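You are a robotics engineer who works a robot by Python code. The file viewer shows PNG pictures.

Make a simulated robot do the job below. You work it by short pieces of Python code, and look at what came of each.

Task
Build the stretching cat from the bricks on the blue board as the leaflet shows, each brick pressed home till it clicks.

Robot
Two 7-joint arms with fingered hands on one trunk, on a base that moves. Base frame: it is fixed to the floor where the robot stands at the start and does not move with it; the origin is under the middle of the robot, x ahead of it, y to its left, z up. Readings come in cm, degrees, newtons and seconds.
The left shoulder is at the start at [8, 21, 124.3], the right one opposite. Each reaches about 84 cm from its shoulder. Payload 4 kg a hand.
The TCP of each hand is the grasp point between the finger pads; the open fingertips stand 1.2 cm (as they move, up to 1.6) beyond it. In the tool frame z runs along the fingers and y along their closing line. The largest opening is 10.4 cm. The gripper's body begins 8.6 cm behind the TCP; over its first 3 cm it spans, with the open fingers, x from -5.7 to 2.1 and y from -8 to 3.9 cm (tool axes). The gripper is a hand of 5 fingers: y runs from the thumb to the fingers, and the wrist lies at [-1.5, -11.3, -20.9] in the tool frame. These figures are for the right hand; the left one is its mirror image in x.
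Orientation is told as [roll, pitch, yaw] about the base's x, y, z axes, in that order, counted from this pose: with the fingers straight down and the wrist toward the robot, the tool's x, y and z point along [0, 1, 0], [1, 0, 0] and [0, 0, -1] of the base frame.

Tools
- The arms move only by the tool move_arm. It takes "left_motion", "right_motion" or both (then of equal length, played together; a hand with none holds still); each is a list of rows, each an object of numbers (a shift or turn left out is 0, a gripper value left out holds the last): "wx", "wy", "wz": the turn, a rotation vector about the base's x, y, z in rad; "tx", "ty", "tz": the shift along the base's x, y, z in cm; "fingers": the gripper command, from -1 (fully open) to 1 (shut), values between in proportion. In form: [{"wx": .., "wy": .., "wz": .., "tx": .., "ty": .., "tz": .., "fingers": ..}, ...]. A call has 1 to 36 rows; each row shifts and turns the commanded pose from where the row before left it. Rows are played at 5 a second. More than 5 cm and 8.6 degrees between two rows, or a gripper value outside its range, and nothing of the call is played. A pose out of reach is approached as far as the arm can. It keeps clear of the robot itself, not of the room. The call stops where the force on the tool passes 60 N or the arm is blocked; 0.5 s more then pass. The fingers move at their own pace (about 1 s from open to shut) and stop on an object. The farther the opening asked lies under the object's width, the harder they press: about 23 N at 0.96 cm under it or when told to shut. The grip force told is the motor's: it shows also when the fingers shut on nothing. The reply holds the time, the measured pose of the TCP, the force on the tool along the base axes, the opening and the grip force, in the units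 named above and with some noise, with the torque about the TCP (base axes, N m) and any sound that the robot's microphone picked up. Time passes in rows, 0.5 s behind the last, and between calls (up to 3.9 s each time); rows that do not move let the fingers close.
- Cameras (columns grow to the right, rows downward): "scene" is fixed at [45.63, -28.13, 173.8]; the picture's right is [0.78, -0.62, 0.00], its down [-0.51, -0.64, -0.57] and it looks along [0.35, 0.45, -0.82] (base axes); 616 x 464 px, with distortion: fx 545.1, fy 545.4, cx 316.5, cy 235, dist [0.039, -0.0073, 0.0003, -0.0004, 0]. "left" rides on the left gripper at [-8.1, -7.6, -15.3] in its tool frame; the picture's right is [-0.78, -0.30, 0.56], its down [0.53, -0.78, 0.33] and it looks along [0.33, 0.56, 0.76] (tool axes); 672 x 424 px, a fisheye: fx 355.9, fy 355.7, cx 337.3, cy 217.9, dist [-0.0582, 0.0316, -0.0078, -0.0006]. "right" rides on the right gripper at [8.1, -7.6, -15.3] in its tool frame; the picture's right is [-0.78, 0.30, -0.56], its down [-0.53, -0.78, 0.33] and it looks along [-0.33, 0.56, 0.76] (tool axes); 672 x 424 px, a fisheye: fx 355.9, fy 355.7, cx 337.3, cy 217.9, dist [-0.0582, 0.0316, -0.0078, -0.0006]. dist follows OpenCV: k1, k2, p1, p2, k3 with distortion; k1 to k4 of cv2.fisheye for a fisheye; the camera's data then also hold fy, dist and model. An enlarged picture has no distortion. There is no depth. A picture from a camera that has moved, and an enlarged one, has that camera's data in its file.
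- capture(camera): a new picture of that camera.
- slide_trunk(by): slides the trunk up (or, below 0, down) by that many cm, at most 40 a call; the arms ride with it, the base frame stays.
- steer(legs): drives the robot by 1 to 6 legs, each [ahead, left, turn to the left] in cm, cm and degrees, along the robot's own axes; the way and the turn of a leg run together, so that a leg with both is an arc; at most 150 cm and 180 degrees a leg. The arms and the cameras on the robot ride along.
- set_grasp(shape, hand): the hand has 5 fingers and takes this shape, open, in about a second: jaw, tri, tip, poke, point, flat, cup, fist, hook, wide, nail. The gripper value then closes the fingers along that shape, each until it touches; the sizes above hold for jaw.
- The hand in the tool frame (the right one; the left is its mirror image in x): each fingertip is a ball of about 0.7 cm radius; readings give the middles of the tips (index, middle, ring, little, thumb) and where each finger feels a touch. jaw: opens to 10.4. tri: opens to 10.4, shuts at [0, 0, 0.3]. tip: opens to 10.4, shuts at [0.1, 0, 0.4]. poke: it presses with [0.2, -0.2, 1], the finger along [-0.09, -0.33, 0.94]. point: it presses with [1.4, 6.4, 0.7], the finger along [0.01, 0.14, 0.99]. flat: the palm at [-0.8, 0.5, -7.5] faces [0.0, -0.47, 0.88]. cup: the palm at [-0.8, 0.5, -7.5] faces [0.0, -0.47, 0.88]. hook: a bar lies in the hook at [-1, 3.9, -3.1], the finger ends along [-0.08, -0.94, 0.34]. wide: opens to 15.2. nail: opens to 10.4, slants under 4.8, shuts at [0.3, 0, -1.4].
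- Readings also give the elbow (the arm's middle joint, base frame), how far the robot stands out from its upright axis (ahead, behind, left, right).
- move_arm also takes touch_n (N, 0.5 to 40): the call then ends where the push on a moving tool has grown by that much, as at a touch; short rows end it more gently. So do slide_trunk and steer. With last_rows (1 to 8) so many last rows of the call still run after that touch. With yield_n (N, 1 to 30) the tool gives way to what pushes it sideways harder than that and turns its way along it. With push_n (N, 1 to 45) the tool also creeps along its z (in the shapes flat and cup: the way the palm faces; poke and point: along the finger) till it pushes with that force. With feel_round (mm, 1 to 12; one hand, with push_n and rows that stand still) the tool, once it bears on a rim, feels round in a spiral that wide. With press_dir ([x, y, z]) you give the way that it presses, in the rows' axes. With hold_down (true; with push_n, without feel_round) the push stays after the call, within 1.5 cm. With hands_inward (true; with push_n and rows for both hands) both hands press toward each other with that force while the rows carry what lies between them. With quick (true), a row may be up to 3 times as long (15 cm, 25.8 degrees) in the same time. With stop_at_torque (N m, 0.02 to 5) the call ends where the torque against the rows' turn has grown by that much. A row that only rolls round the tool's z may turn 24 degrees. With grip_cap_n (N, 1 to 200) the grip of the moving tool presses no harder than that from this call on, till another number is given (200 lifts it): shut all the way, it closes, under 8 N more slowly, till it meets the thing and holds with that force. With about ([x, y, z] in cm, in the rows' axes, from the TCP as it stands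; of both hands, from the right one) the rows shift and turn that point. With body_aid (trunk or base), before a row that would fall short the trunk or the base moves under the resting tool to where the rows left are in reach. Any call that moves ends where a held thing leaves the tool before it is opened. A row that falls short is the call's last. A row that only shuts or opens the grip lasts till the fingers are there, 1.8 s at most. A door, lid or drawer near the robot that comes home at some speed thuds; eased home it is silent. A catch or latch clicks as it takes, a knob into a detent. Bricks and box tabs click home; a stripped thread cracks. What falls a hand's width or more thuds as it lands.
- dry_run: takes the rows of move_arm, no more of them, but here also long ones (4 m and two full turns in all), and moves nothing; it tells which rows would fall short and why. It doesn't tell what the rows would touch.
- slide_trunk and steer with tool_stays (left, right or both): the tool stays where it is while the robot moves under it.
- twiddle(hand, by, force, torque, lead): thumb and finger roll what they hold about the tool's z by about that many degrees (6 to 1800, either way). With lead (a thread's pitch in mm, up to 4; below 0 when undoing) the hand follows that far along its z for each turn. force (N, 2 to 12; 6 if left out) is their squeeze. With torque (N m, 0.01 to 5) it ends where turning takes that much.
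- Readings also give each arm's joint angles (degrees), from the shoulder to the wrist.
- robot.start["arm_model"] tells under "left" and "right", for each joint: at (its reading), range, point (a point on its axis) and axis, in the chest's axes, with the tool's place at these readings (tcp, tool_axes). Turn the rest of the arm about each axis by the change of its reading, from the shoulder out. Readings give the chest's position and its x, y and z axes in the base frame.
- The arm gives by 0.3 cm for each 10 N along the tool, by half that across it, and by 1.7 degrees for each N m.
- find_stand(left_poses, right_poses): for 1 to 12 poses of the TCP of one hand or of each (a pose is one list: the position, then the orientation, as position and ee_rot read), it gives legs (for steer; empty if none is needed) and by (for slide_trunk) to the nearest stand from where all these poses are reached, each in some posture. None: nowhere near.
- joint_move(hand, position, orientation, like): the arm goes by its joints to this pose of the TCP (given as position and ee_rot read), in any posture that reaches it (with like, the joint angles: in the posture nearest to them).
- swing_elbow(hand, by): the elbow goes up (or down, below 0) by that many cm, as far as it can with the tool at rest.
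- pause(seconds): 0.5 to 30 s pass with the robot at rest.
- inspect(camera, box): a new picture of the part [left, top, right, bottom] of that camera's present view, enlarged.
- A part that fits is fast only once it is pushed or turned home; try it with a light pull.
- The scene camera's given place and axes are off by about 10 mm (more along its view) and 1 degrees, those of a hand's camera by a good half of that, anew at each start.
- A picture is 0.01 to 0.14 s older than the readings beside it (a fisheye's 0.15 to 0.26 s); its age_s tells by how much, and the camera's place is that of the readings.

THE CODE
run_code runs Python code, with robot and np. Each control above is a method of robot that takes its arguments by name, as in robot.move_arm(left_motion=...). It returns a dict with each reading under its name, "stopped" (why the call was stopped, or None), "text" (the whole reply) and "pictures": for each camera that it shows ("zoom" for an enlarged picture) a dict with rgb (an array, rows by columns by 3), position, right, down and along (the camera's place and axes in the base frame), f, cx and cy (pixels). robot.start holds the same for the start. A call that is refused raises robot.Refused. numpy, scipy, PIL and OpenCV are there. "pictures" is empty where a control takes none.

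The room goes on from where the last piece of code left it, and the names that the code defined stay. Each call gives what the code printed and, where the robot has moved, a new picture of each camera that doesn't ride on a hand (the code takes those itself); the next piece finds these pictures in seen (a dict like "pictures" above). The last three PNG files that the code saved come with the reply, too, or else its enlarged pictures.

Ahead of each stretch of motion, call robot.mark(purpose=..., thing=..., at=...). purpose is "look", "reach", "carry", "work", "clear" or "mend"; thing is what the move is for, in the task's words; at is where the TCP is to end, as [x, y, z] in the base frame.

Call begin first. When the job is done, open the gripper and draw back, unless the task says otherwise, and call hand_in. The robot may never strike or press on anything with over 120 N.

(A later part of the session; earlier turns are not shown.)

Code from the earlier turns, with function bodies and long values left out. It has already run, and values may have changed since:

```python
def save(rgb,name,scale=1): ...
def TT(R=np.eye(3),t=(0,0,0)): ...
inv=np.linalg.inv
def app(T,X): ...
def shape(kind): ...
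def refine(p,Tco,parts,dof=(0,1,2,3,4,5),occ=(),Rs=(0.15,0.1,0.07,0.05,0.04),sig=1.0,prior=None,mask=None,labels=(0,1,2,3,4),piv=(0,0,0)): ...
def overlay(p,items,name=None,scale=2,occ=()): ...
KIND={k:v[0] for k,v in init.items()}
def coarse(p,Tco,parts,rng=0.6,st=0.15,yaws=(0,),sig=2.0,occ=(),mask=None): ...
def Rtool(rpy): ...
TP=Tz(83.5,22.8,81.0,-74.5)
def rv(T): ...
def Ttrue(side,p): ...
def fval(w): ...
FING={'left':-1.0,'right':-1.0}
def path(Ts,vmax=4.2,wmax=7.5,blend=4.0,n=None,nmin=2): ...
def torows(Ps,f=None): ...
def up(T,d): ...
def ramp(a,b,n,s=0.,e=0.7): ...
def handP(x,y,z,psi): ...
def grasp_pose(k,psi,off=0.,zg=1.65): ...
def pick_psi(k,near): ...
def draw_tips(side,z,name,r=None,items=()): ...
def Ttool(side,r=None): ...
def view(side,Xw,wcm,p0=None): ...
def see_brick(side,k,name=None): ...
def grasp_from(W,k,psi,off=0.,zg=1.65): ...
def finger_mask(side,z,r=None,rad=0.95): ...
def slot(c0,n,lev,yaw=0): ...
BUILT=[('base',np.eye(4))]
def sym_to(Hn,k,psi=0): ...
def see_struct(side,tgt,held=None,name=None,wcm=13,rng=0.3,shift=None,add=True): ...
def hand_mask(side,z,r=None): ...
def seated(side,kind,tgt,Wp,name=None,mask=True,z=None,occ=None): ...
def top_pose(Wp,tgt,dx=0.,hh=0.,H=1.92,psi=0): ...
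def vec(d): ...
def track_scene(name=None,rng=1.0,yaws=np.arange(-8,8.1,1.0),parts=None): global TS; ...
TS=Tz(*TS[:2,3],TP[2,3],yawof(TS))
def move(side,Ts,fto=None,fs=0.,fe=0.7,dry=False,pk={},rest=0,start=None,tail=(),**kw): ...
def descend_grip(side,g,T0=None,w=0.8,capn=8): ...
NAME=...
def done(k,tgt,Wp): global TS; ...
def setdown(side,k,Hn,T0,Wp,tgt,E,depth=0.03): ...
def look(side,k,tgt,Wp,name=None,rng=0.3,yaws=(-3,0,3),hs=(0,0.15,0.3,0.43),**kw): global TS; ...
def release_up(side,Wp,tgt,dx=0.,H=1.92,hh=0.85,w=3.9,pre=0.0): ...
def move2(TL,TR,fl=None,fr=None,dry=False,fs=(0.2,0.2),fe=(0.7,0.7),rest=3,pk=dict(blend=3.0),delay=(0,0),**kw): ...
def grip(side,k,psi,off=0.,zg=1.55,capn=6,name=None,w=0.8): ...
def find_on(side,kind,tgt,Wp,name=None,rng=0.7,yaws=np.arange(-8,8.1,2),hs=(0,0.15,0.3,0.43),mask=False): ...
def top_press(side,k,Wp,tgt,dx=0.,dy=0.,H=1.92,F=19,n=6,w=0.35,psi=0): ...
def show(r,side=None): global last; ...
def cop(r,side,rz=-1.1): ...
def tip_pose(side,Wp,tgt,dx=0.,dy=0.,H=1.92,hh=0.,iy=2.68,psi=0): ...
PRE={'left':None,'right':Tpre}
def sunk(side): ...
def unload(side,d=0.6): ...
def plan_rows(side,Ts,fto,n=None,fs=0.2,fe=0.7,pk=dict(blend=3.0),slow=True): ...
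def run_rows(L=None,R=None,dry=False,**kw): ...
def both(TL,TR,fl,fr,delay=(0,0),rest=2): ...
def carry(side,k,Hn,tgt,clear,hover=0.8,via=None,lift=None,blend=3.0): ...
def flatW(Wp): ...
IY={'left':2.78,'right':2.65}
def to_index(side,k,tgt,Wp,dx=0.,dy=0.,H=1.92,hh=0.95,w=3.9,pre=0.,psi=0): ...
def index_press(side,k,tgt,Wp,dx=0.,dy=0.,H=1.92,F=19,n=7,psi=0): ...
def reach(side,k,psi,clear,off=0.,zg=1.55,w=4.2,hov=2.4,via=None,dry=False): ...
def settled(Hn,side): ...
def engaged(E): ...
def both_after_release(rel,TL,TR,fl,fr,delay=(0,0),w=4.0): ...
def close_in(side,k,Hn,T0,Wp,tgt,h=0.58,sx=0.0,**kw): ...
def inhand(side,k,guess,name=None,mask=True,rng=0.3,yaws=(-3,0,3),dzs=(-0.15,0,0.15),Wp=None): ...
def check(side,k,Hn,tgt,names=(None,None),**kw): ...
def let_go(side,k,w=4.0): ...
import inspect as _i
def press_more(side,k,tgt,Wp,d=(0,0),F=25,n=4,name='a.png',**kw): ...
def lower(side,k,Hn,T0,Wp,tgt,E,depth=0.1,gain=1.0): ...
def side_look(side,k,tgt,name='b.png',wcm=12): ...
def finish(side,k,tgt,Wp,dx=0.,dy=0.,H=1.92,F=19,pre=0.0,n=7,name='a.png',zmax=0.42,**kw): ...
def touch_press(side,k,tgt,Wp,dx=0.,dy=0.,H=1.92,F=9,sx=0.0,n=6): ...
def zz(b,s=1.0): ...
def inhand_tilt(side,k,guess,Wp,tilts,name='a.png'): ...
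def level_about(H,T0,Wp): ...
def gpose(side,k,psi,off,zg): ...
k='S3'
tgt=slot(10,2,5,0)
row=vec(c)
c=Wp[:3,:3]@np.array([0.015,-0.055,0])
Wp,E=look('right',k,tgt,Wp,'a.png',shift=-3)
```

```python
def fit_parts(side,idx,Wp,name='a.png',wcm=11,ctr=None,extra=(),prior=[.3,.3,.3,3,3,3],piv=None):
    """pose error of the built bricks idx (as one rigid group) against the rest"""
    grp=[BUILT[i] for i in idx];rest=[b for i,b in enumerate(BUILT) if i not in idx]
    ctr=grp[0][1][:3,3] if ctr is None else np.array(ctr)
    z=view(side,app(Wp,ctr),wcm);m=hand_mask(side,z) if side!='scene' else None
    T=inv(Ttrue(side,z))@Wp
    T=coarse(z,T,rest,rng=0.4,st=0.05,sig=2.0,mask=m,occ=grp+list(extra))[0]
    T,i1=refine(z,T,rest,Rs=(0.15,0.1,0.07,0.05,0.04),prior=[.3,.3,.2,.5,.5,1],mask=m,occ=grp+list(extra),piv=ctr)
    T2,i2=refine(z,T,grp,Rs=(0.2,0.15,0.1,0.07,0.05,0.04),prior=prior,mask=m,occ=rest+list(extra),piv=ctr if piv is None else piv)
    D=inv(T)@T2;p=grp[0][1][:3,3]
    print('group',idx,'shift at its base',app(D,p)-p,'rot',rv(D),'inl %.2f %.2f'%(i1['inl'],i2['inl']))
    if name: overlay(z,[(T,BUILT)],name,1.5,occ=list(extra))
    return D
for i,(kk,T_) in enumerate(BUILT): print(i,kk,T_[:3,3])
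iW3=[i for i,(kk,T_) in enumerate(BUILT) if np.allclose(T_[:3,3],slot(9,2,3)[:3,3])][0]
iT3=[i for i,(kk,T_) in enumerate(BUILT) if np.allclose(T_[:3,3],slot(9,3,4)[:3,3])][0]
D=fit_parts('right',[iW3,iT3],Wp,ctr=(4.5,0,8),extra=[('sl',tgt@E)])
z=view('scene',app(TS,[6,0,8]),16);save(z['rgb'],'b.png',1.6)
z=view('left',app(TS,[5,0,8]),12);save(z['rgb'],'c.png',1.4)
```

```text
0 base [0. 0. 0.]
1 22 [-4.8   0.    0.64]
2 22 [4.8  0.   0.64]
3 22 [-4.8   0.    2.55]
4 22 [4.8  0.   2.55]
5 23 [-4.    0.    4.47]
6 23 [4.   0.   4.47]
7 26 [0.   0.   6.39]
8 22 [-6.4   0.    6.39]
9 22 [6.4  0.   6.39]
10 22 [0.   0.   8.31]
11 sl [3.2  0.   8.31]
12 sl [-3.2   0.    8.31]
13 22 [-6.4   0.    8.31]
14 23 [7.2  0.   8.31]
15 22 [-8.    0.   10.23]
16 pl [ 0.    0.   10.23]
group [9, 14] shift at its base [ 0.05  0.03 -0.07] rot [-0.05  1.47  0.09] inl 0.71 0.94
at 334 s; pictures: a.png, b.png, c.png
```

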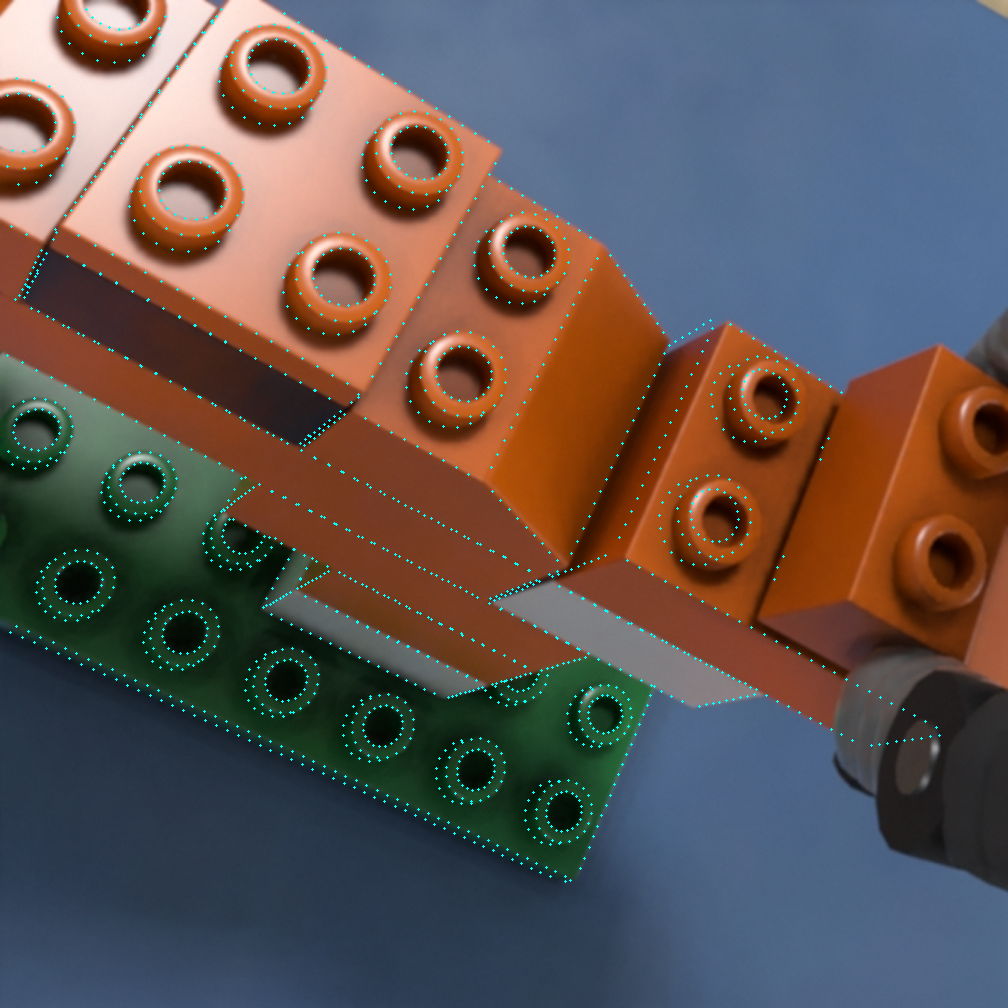

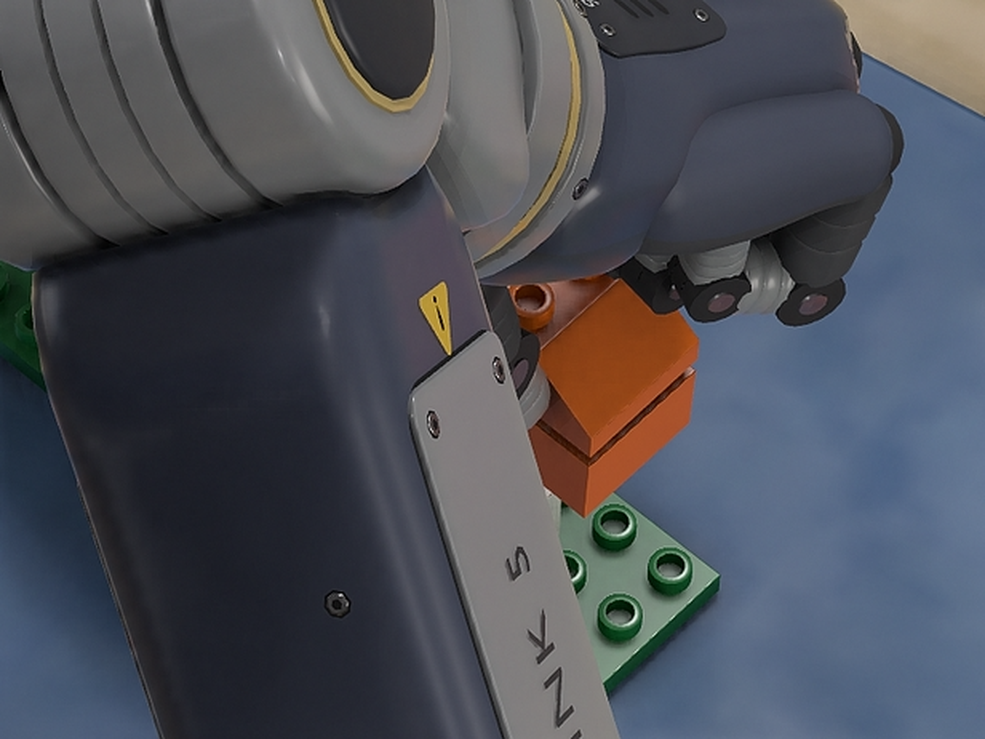

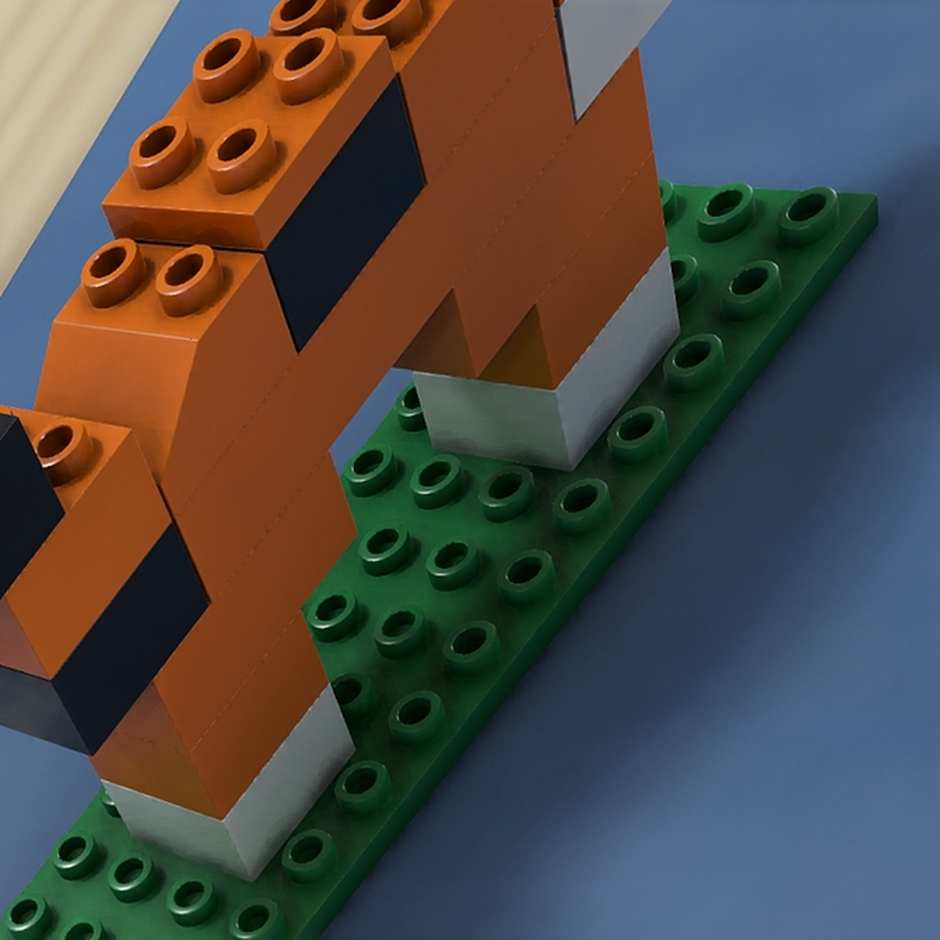

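```python
robot.mark(purpose='mend',thing='head of the cat',at=list(Ttool('right')[:3,3]))
c=Wp[:3,:3]@np.array([-0.12,0.04,0]);c[2]=-0.0
r=show(robot.move_arm(right_motion=[vec(c),vec(c),{},{}]),'right')
print(TS[:3,:3].T@np.array(last['right_contact_force']),TS[:3,:3].T@np.array(last['right_mean force']))
Wp,E=look('right',k,tgt,Wp,'b.png',shift=-3);print(engaged(E))
D=fit_parts('right',[iW3,iT3],Wp,ctr=(4.5,0,8),extra=[('sl',tgt@E)])
```

```text
t: 334.9 | position: [83.89, 14.57, 93.06] | ee_rot: [-0.2, -0.4, 7.5] | contact_force: [-0.2, -1.7, 3.0] | mean force: [0.13, -1.34, 2.21] | gripper_width: 2.48 | grip_force: 6.3 | touch: [[0.01, 1.58, 0.43], -, -, -, [-0.11, -1.5, 0.26]] | heard: pop, click 
[ 1.65 -0.44  3.  ] [ 1.34 -0.06  2.21]
structure off [0.09 0.1  0.04] [-0.05 -0.13  0.03] inl 0.65 med 0.016 n 2016
>> brick on slot [0.06 0.01 0.29] [ 0.89 -1.46  0.14] inl 0.93 med 0.003 [3.73 3.73 3.73 3.39]
   brick in tool [-0.23  0.11  1.53]
True
group [9, 14] shift at its base [ 0.05  0.02 -0.06] rot [-0.02  0.16  0.15] inl 0.69 0.95
at 335 s; pictures: scene, b.png, a.png
```

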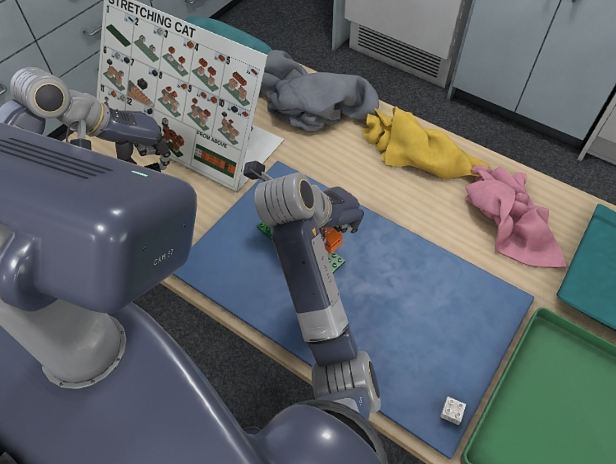

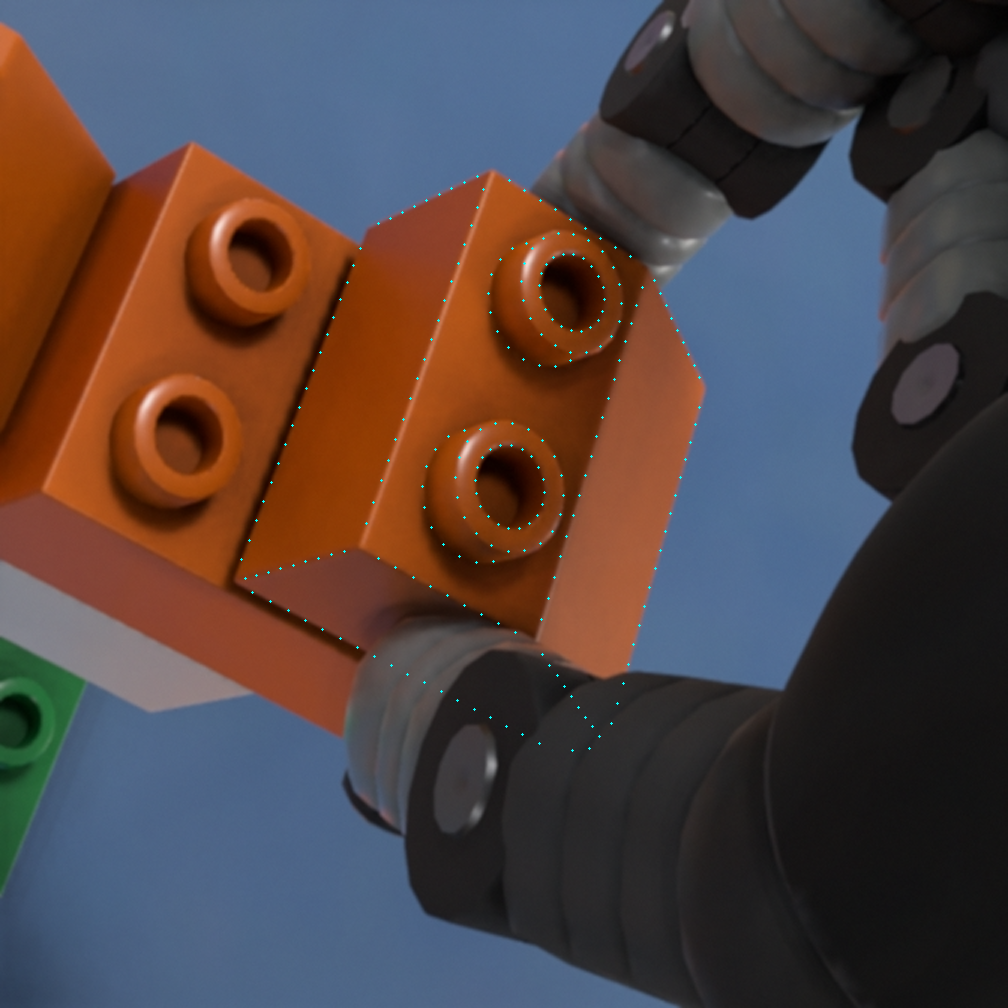

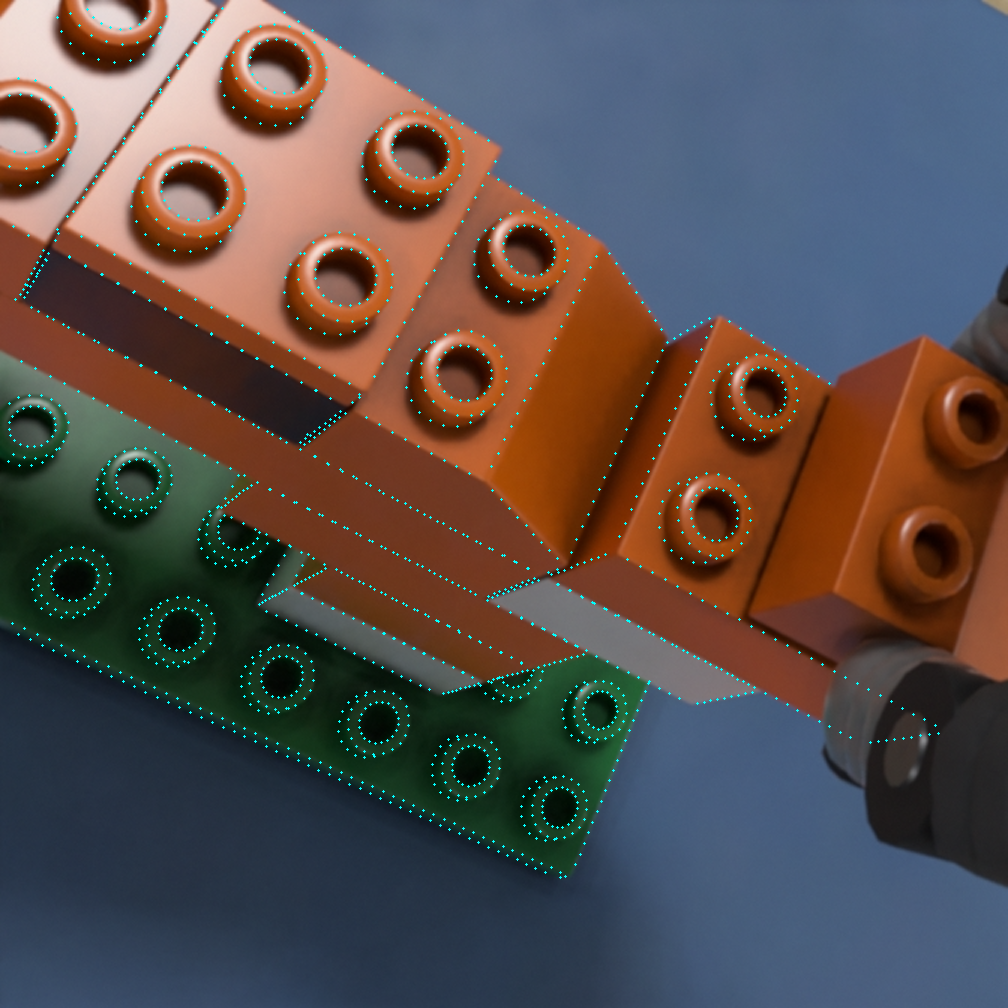

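```python
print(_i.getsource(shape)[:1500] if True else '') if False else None
def to_index2(side,k,tgt,Wp,dx,hh,H=1.92,dy=0.,w=3.9):
    T0,C0=sunk(side);tp=tip_pose(side,flatW(Wp),tgt,dx=dx,dy=dy,H=H,hh=hh,iy=IY[side])
    mid=up(T0,tp[2,3]-T0[2,3]+0.2)
    rows=[{'fingers':fval(w)}]+torows(path([C0,mid,tp],n=5,blend=0.9))+[{}]
    robot.mark(purpose='work',thing=NAME[k],at=list(up(tp,-hh-0.6)[:3,3]))
    return run_rows(**{'L' if side=='left' else 'R':rows})
to_index2('right',k,tgt,Wp,dx=1.2,hh=0.4)
Wp,E=look('right',k,tgt,Wp,'a.png',shift=-3)
print(np.array(last['right_fingertips'])[0])
tipS=app(inv(Wp@tgt@E)@Ttool('right'),np.array(last['right_fingertips'])[0]);print('tip centre in slope frame',tipS)
```

```text
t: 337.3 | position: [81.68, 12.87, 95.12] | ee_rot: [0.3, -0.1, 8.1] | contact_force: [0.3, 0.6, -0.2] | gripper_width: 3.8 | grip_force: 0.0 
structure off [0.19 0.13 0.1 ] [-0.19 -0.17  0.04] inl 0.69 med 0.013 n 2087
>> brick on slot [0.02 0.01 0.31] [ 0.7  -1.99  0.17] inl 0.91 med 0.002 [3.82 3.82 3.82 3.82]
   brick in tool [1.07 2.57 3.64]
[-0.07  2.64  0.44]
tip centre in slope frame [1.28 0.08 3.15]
at 337 s; pictures: scene, a.png
```

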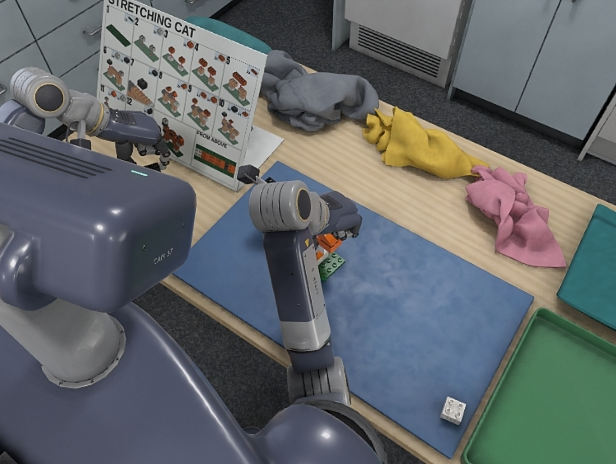

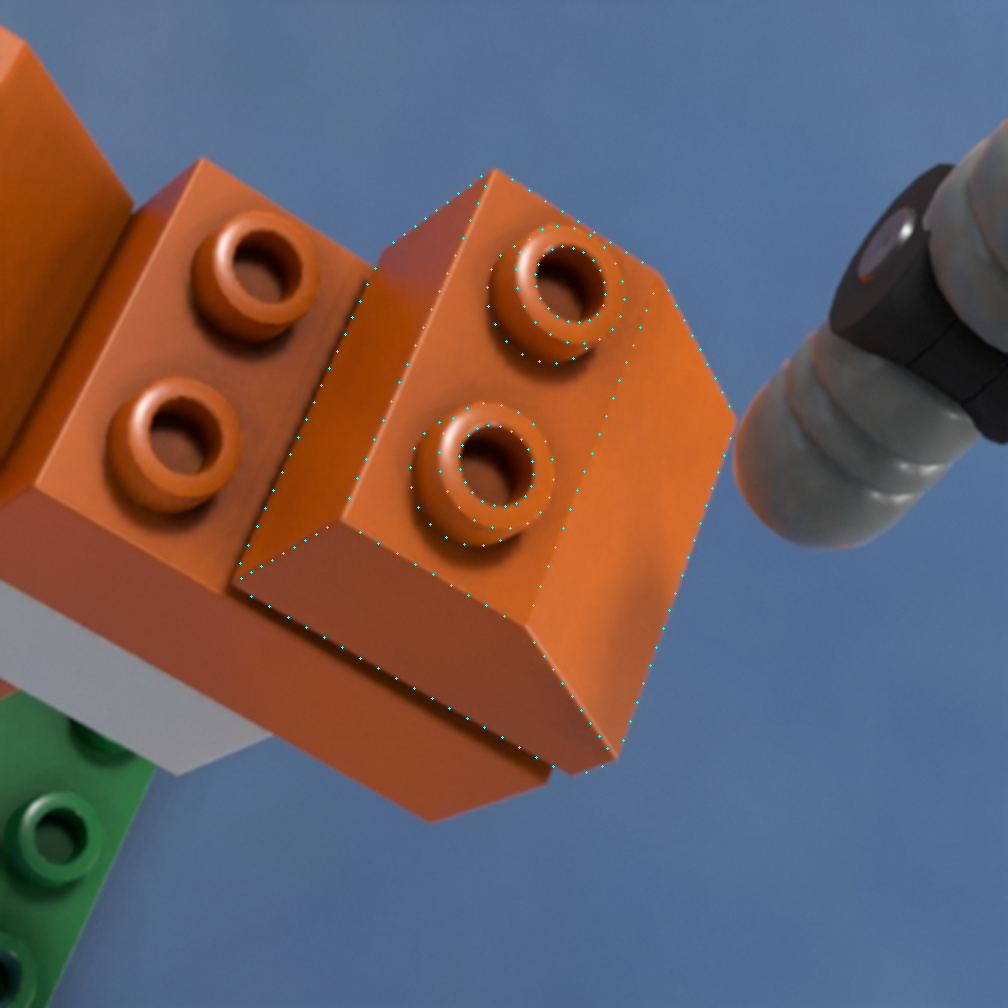

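```python
def prow(Wp,dx,dy,dz):
    c=flatW(Wp)[:3,:3]@np.array([dx,dy,0.]);c[2]=dz;return vec(c)
def status(side,k,tgt,Wp,grp,ctr,name='a.png',**kw):
    F=TS[:3,:3].T@np.array(last[side+'_contact_force']);Fm=last.get(side+'_mean force');Fm=TS[:3,:3].T@np.array(Fm) if Fm is not None else F
    print('F',F.round(1),'mean',Fm.round(2),'ratio %.2f'%(Fm[0]/max(Fm[2],0.5)),'heard',last.get('heard'))
    Wp,E=look(side,k,tgt,Wp,name,rng=0.2,yaws=(0,),hs=(-0.15,0,0.15,0.3),**kw)
    print('tip in brick',app(inv(Wp@tgt@E)@Ttool(side),np.array(last[side+'_fingertips'])[0]))
    if grp: fit_parts(side,grp,Wp,name=None,ctr=ctr,extra=[(KIND[k],tgt@E)])
    return Wp,E
PRE['right']=Ttool('right').copy()
rows=[prow(Wp,-0.125,-0.075,-0.337),prow(Wp,-0.125,-0.075,-0.337),prow(Wp,-0.125,0,-0.337),prow(Wp,-0.08,0,-0.18),prow(Wp,-0.08,0,-0.18),{},{},{}]
r=show(robot.move_arm(right_motion=rows),'right')
Wp,E=status('right',k,tgt,Wp,[iW3,iT3],(4.5,0,8),shift=-3)
```

```text
t: 339.1 | position: [81.33, 13.27, 93.98] | ee_rot: [0.3, -0.8, 7.6] | contact_force: [1.0, -4.0, 6.2] | mean force: [1.22, -3.78, 7.07] | gripper_width: 3.93 | grip_force: 0.1 | touch: [[0.19, 2.94, 1.19], -, -, -, -] 
F [4.1 0.4 6.2] mean [3.91 0.67 7.07] ratio 0.55 heard None
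structure off [ 0.17  0.11 -0.  ] [-0.21 -0.15  0.06] inl 0.70 med 0.013 n 2107
>> brick on slot [ 0.02 -0.01  0.26] [-0.74 -3.86  0.1 ] inl 0.94 med 0.003 [3.73 3.73 3.73 3.73]
   brick in tool [0.74 2.8  2.6 ]
tip in brick [ 0.97 -0.16  2.24]
group [9, 14] shift at its base [ 0.04  0.04 -0.06] rot [-0.13 -0.35  0.13] inl 0.78 0.95
at 339 s; pictures: scene, a.png
```

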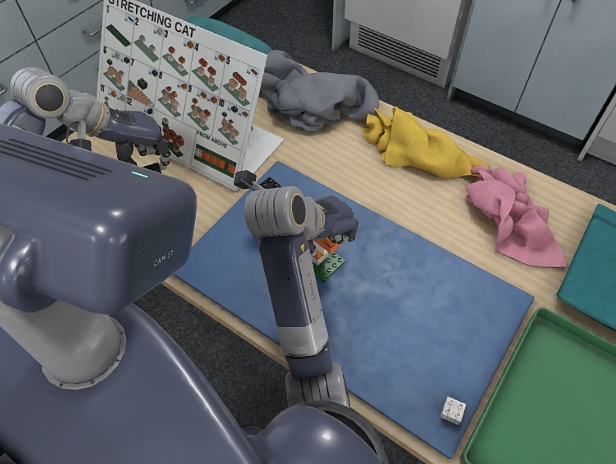

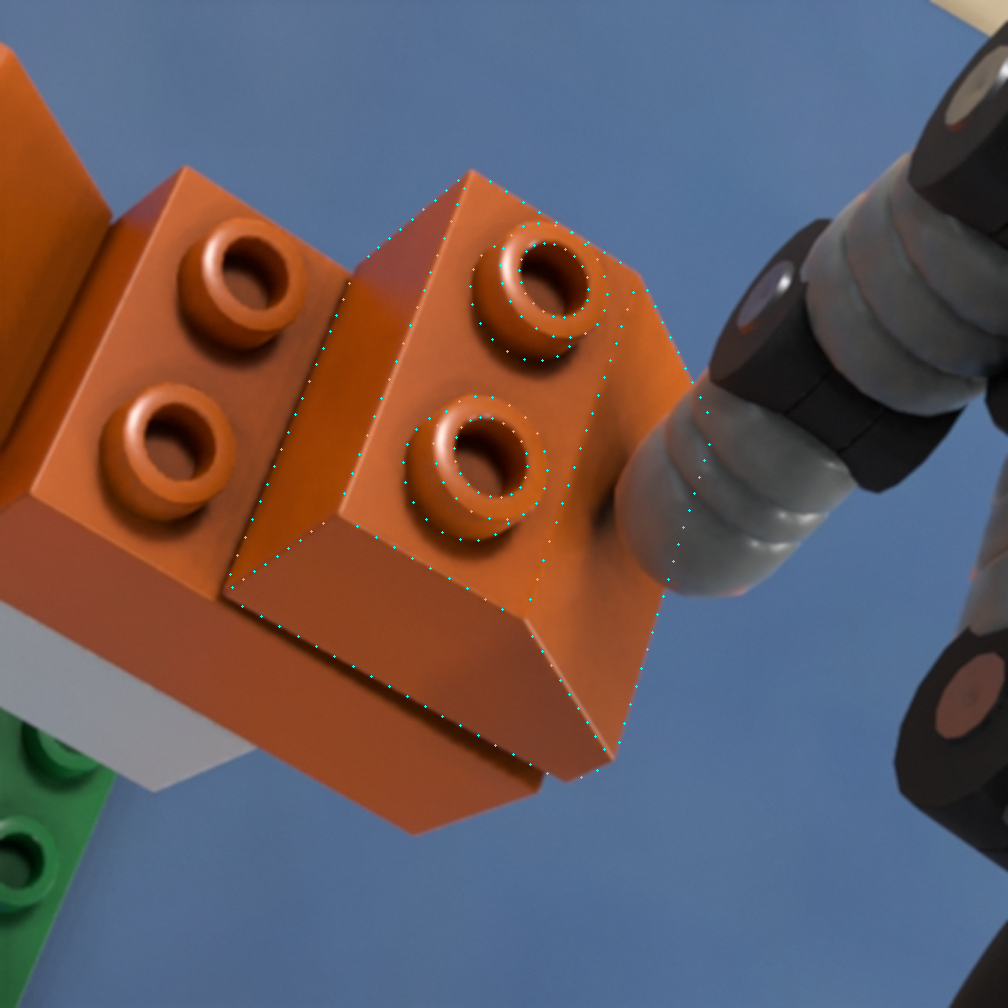

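```python
rows=[prow(Wp,-0.01,0.0,-0.2),prow(Wp,-0.01,0.0,-0.2),{},{},{}]
r=show(robot.move_arm(right_motion=rows),'right')
Wp,E=status('right',k,tgt,Wp,[iW3,iT3],(4.5,0,8),shift=-3)
```

```text
t: 340.5 | position: [81.53, 13.29, 93.77] | ee_rot: [0.4, -1.0, 7.4] | contact_force: [0.9, -5.8, 10.2] | mean force: [1.32, -5.44, 10.82] | gripper_width: 3.78 | grip_force: 0.0 | touch: [[0.24, 2.8, 1.2], -, -, -, -] 
F [ 5.9  0.1 10.2] mean [ 5.57  0.54 10.82] ratio 0.51 heard None
structure off [ 0.02  0.14 -0.14] [-0.37 -0.08  0.08] inl 0.70 med 0.013 n 2055
>> brick on slot [0.01 0.01 0.09] [ 0.14 -3.2   0.2 ] inl 0.94 med 0.003 [3.64 3.64 3.64 3.64]
   brick in tool [0.85 2.64 2.61]
tip in brick [ 1.   -0.11  2.15]
group [9, 14] shift at its base [ 0.04  0.05 -0.06] rot [ 0.12 -0.34  0.07] inl 0.76 0.94
at 340 s; pictures: scene, a.png
```

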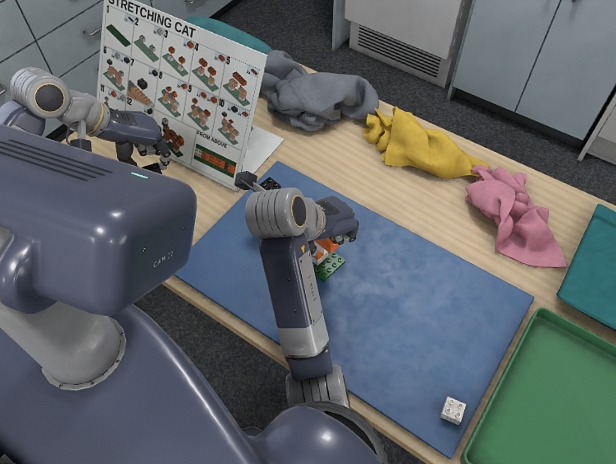

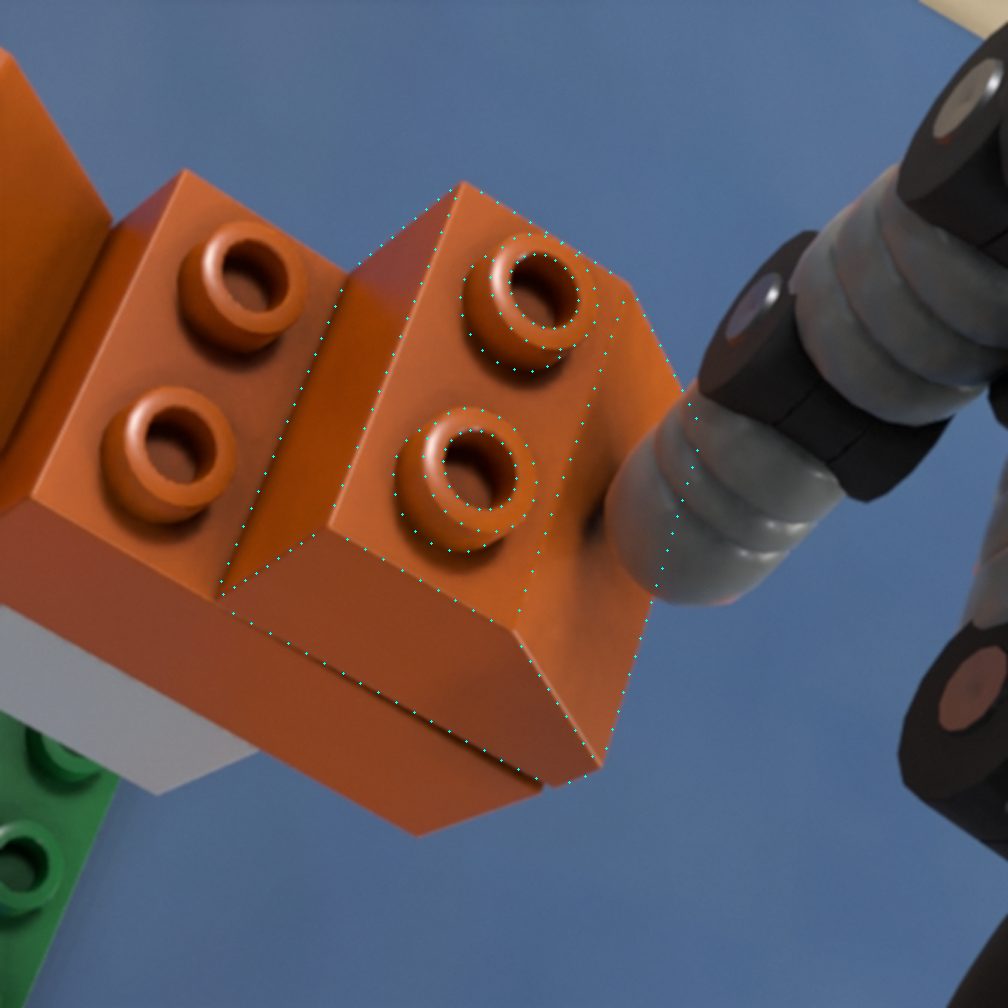

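```python
rows=[prow(Wp,0.0,0.0,-0.17),prow(Wp,0.0,0.0,-0.17),{},{},{}]
r=show(robot.move_arm(right_motion=rows),'right')
Wp,E=status('right',k,tgt,Wp,[iW3,iT3],(4.5,0,8),shift=-3)
```

```text
t: 341.8 | position: [81.46, 13.26, 93.61] | ee_rot: [0.5, -1.2, 7.4] | contact_force: [0.5, -6.4, 11.9] | mean force: [0.21, -6.73, 13.23] | gripper_width: 3.98 | grip_force: 0.1 | touch: [[0.34, 2.79, 1.13], -, -, -, -] | heard: click 
F [ 6.4 -0.4 11.9] mean [ 6.69 -0.74 13.23] ratio 0.51 heard click
structure off [ 0.17  0.18 -0.02] [-0.28 -0.12  0.07] inl 0.68 med 0.012 n 2102
>> brick on slot [0.01 0.01 0.  ] [ 0.05 -0.19  0.16] inl 0.95 med 0.004 [3.42 3.42 3.42 3.42]
   brick in tool [0.89 2.66 2.57]
tip in brick [ 0.94 -0.12  2.23]
group [9, 14] shift at its base [ 0.04  0.04 -0.06] rot [-0.16 -0.38  0.16] inl 0.76 0.93
at 342 s; pictures: scene, a.png
```

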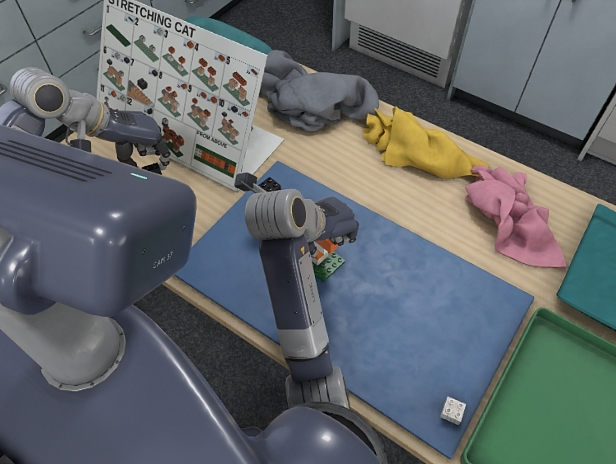

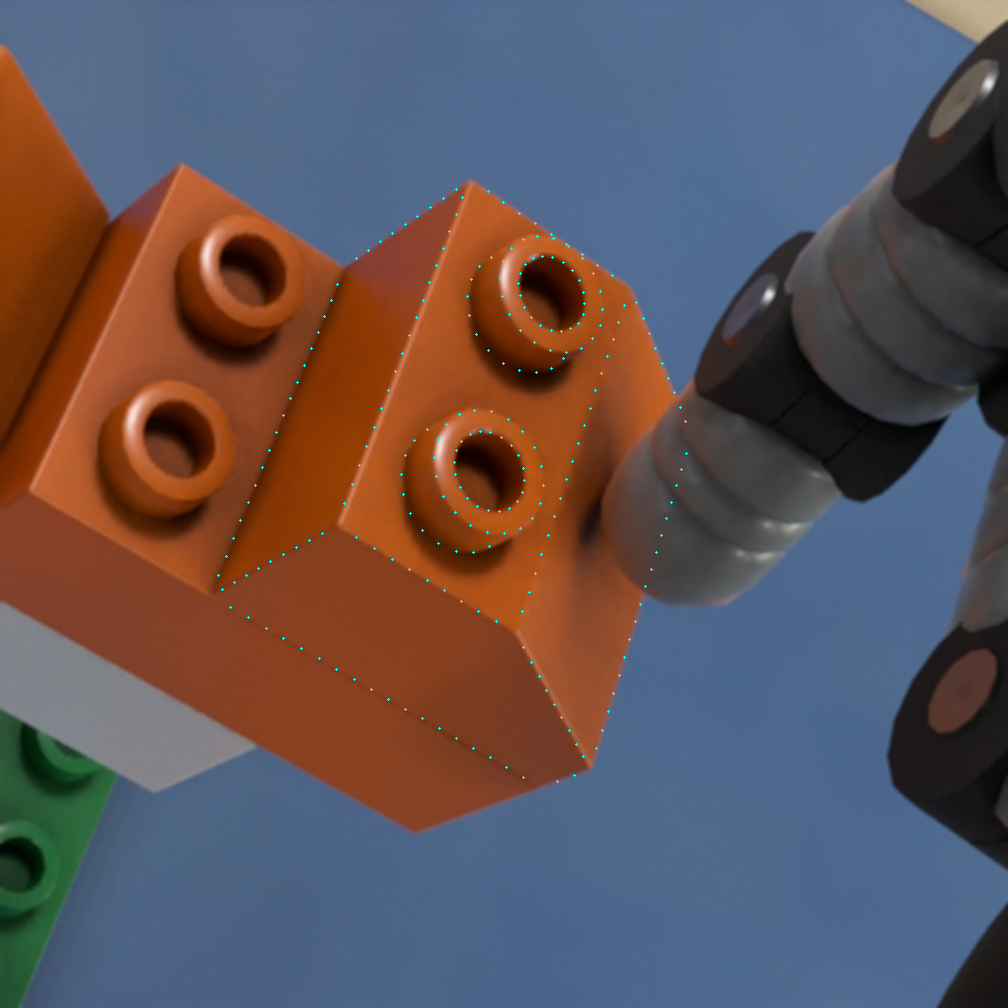

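```python
done(k,tgt,Wp);PRE['right']=None
k='W4'
T0=Ttool('right');C=T0.copy();C[:3,:3]=flatW(Wp)[:3,:3]@Rtool([0,0,90]);C[:3,3]+=flatW(Wp)[:3,:3]@np.array([0.17,0,0.36])
g=grasp_pose(k,pick_psi(k,11.5),0,1.65);print(pick_psi(k,11.5))
a=TP@TT(t=(1.5,0,2))@inv(TP)@C
Ps=path([C,a,up(g,7.5),up(g,2.8)],blend=4.0)+[up(g,2.4)]
rows=[prow(Wp,0.13,0,0.38),prow(Wp,0.15,0,0.38)]+torows(Ps,ramp(FING['right'],fval(4.2),len(Ps)-1,0.2,0.7))+[{}]*2
if run_rows(R=rows,dry=True):
    robot.mark(purpose='reach',thing=NAME[k],at=list(g[:3,3]))
    run_rows(R=rows)
    W,T0=see_brick('right',k,'a.png');print((inv(T0)@W)[:3,3]);track_scene('b.png')
```

```text
11.544162633348748
every row is in reach
t: 345.2 | position: [81.79, -20.48, 84.54] | ee_rot: [0.4, 0.2, 27.1] | contact_force: [0.1, 0.1, 0.0] | mean force: [0.05, -0.07, -0.33] | gripper_width: 4.03 | grip_force: 0.1 
W4 off [-0.11  0.01 -0.12] yaw -0.1 inl 0.91 med 0.005
[-0.13  0.25  3.71]
plate moved [-0.13 -0.08] 0.0 | from start [-0.25 -1.19] -7.2 inl 0.86
at 345 s; pictures: scene, a.png, b.png
```

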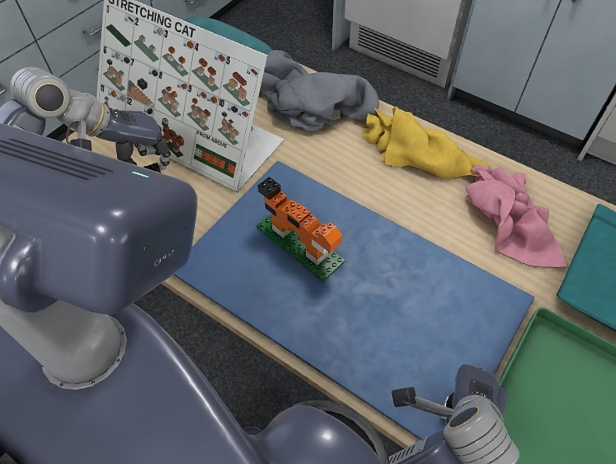

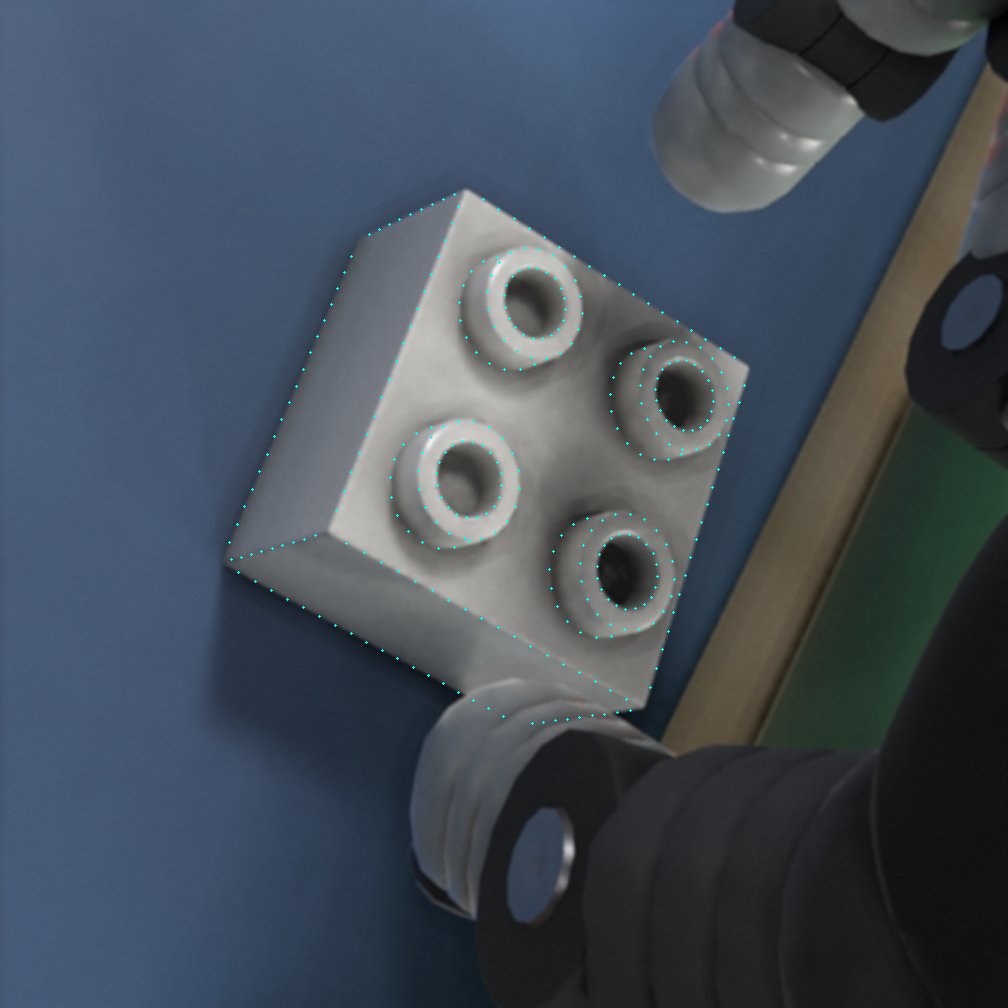

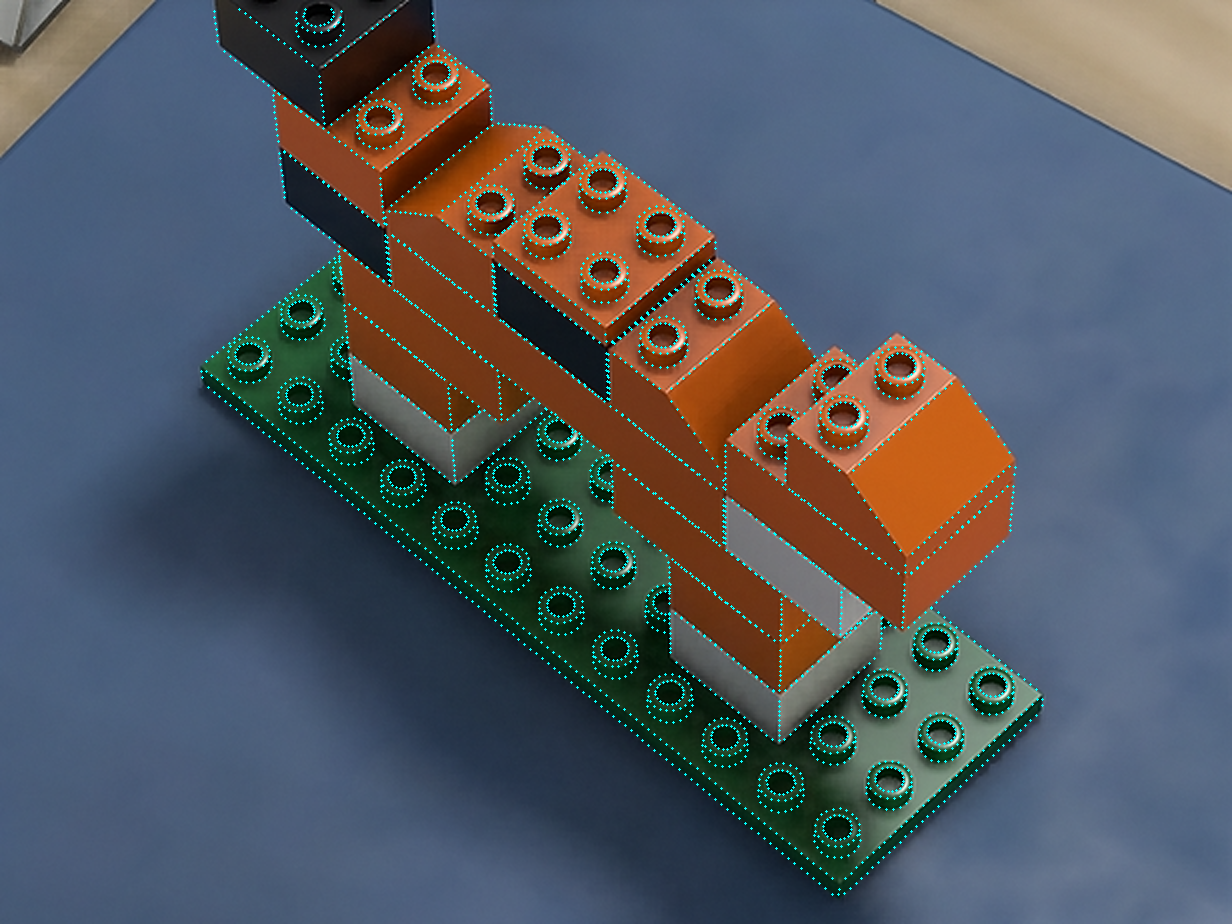

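```python
Hn=grip('right',k,11.5,off=0.5,zg=1.65,capn=6,name='a.png')
tgt=slot(0,2,6)
Hs=settled(Hn,'right')
T0,C0=sunk('right');Tg=TS@tgt@inv(Hs)
Ps=path([C0,up(T0,5),handP(16,-6,16.5,2),up(Tg,2.6),up(Tg,1.5)],blend=3.0)+[up(Tg,1.15),up(Tg,0.95)]
rows=torows(Ps)+[{}]*2
if run_rows(R=rows,dry=True) and abs(Hn[2,3]-1.6)<0.3:
    robot.mark(purpose='carry',thing=NAME[k],at=list(Tg[:3,3]))
    run_rows(R=rows)
    Hn,T0,Wp,ob,E=check('right',k,Hs,tgt,('a.png','b.png'),rng=0.6,shift=0.5)
```

```text
W4 off [-0.11  0.01 -0.12] yaw -0.1 inl 0.91 med 0.005
t: 347.4 | position: [82.34, -20.91, 82.63] | ee_rot: [-0.2, 0.0, 26.9] | contact_force: [0.1, 0.3, -0.5] | mean force: [0.17, 0.05, 0.37] | gripper_width: 2.63 | grip_force: 6.0 | touch: [[-0.04, 1.46, 0.33], -, -, -, [-0.03, -1.68, 0.28]] 
W4 in hand [ 0.55 -0.04  1.56] rot [1.68 0.25 1.12] change [-0.08  0.13  0.29] [1.69 0.17 1.34] inl 0.92 med 0.005
every row is in reach
t: 351.6 | position: [81.76, 29.77, 95.33] | ee_rot: [-0.1, -0.8, 7.1] | contact_force: [0.2, 0.4, -0.2] | mean force: [0.03, -0.22, -0.43] | gripper_width: 2.62 | grip_force: 6.7 | touch: [[0.02, 1.56, 0.4], -, -, -, [-0.03, -1.56, 0.29]] 
structure off [-0.09 -0.05  0.11] [-0.19  0.08  0.09] inl 0.73 med 0.018 n 1797
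W4 in hand [ 0.56 -0.01  1.56] rot [1.1  0.59 1.02] change [-0.01  0.07  0.  ] [ 1.6   0.32 -0.09] inl 0.90 med 0.005
>> brick vs slot [ 0.04 -0.13  0.7 ] [ 2.03  0.43 -0.02]
at 352 s; pictures: scene, b.png, a.png
```

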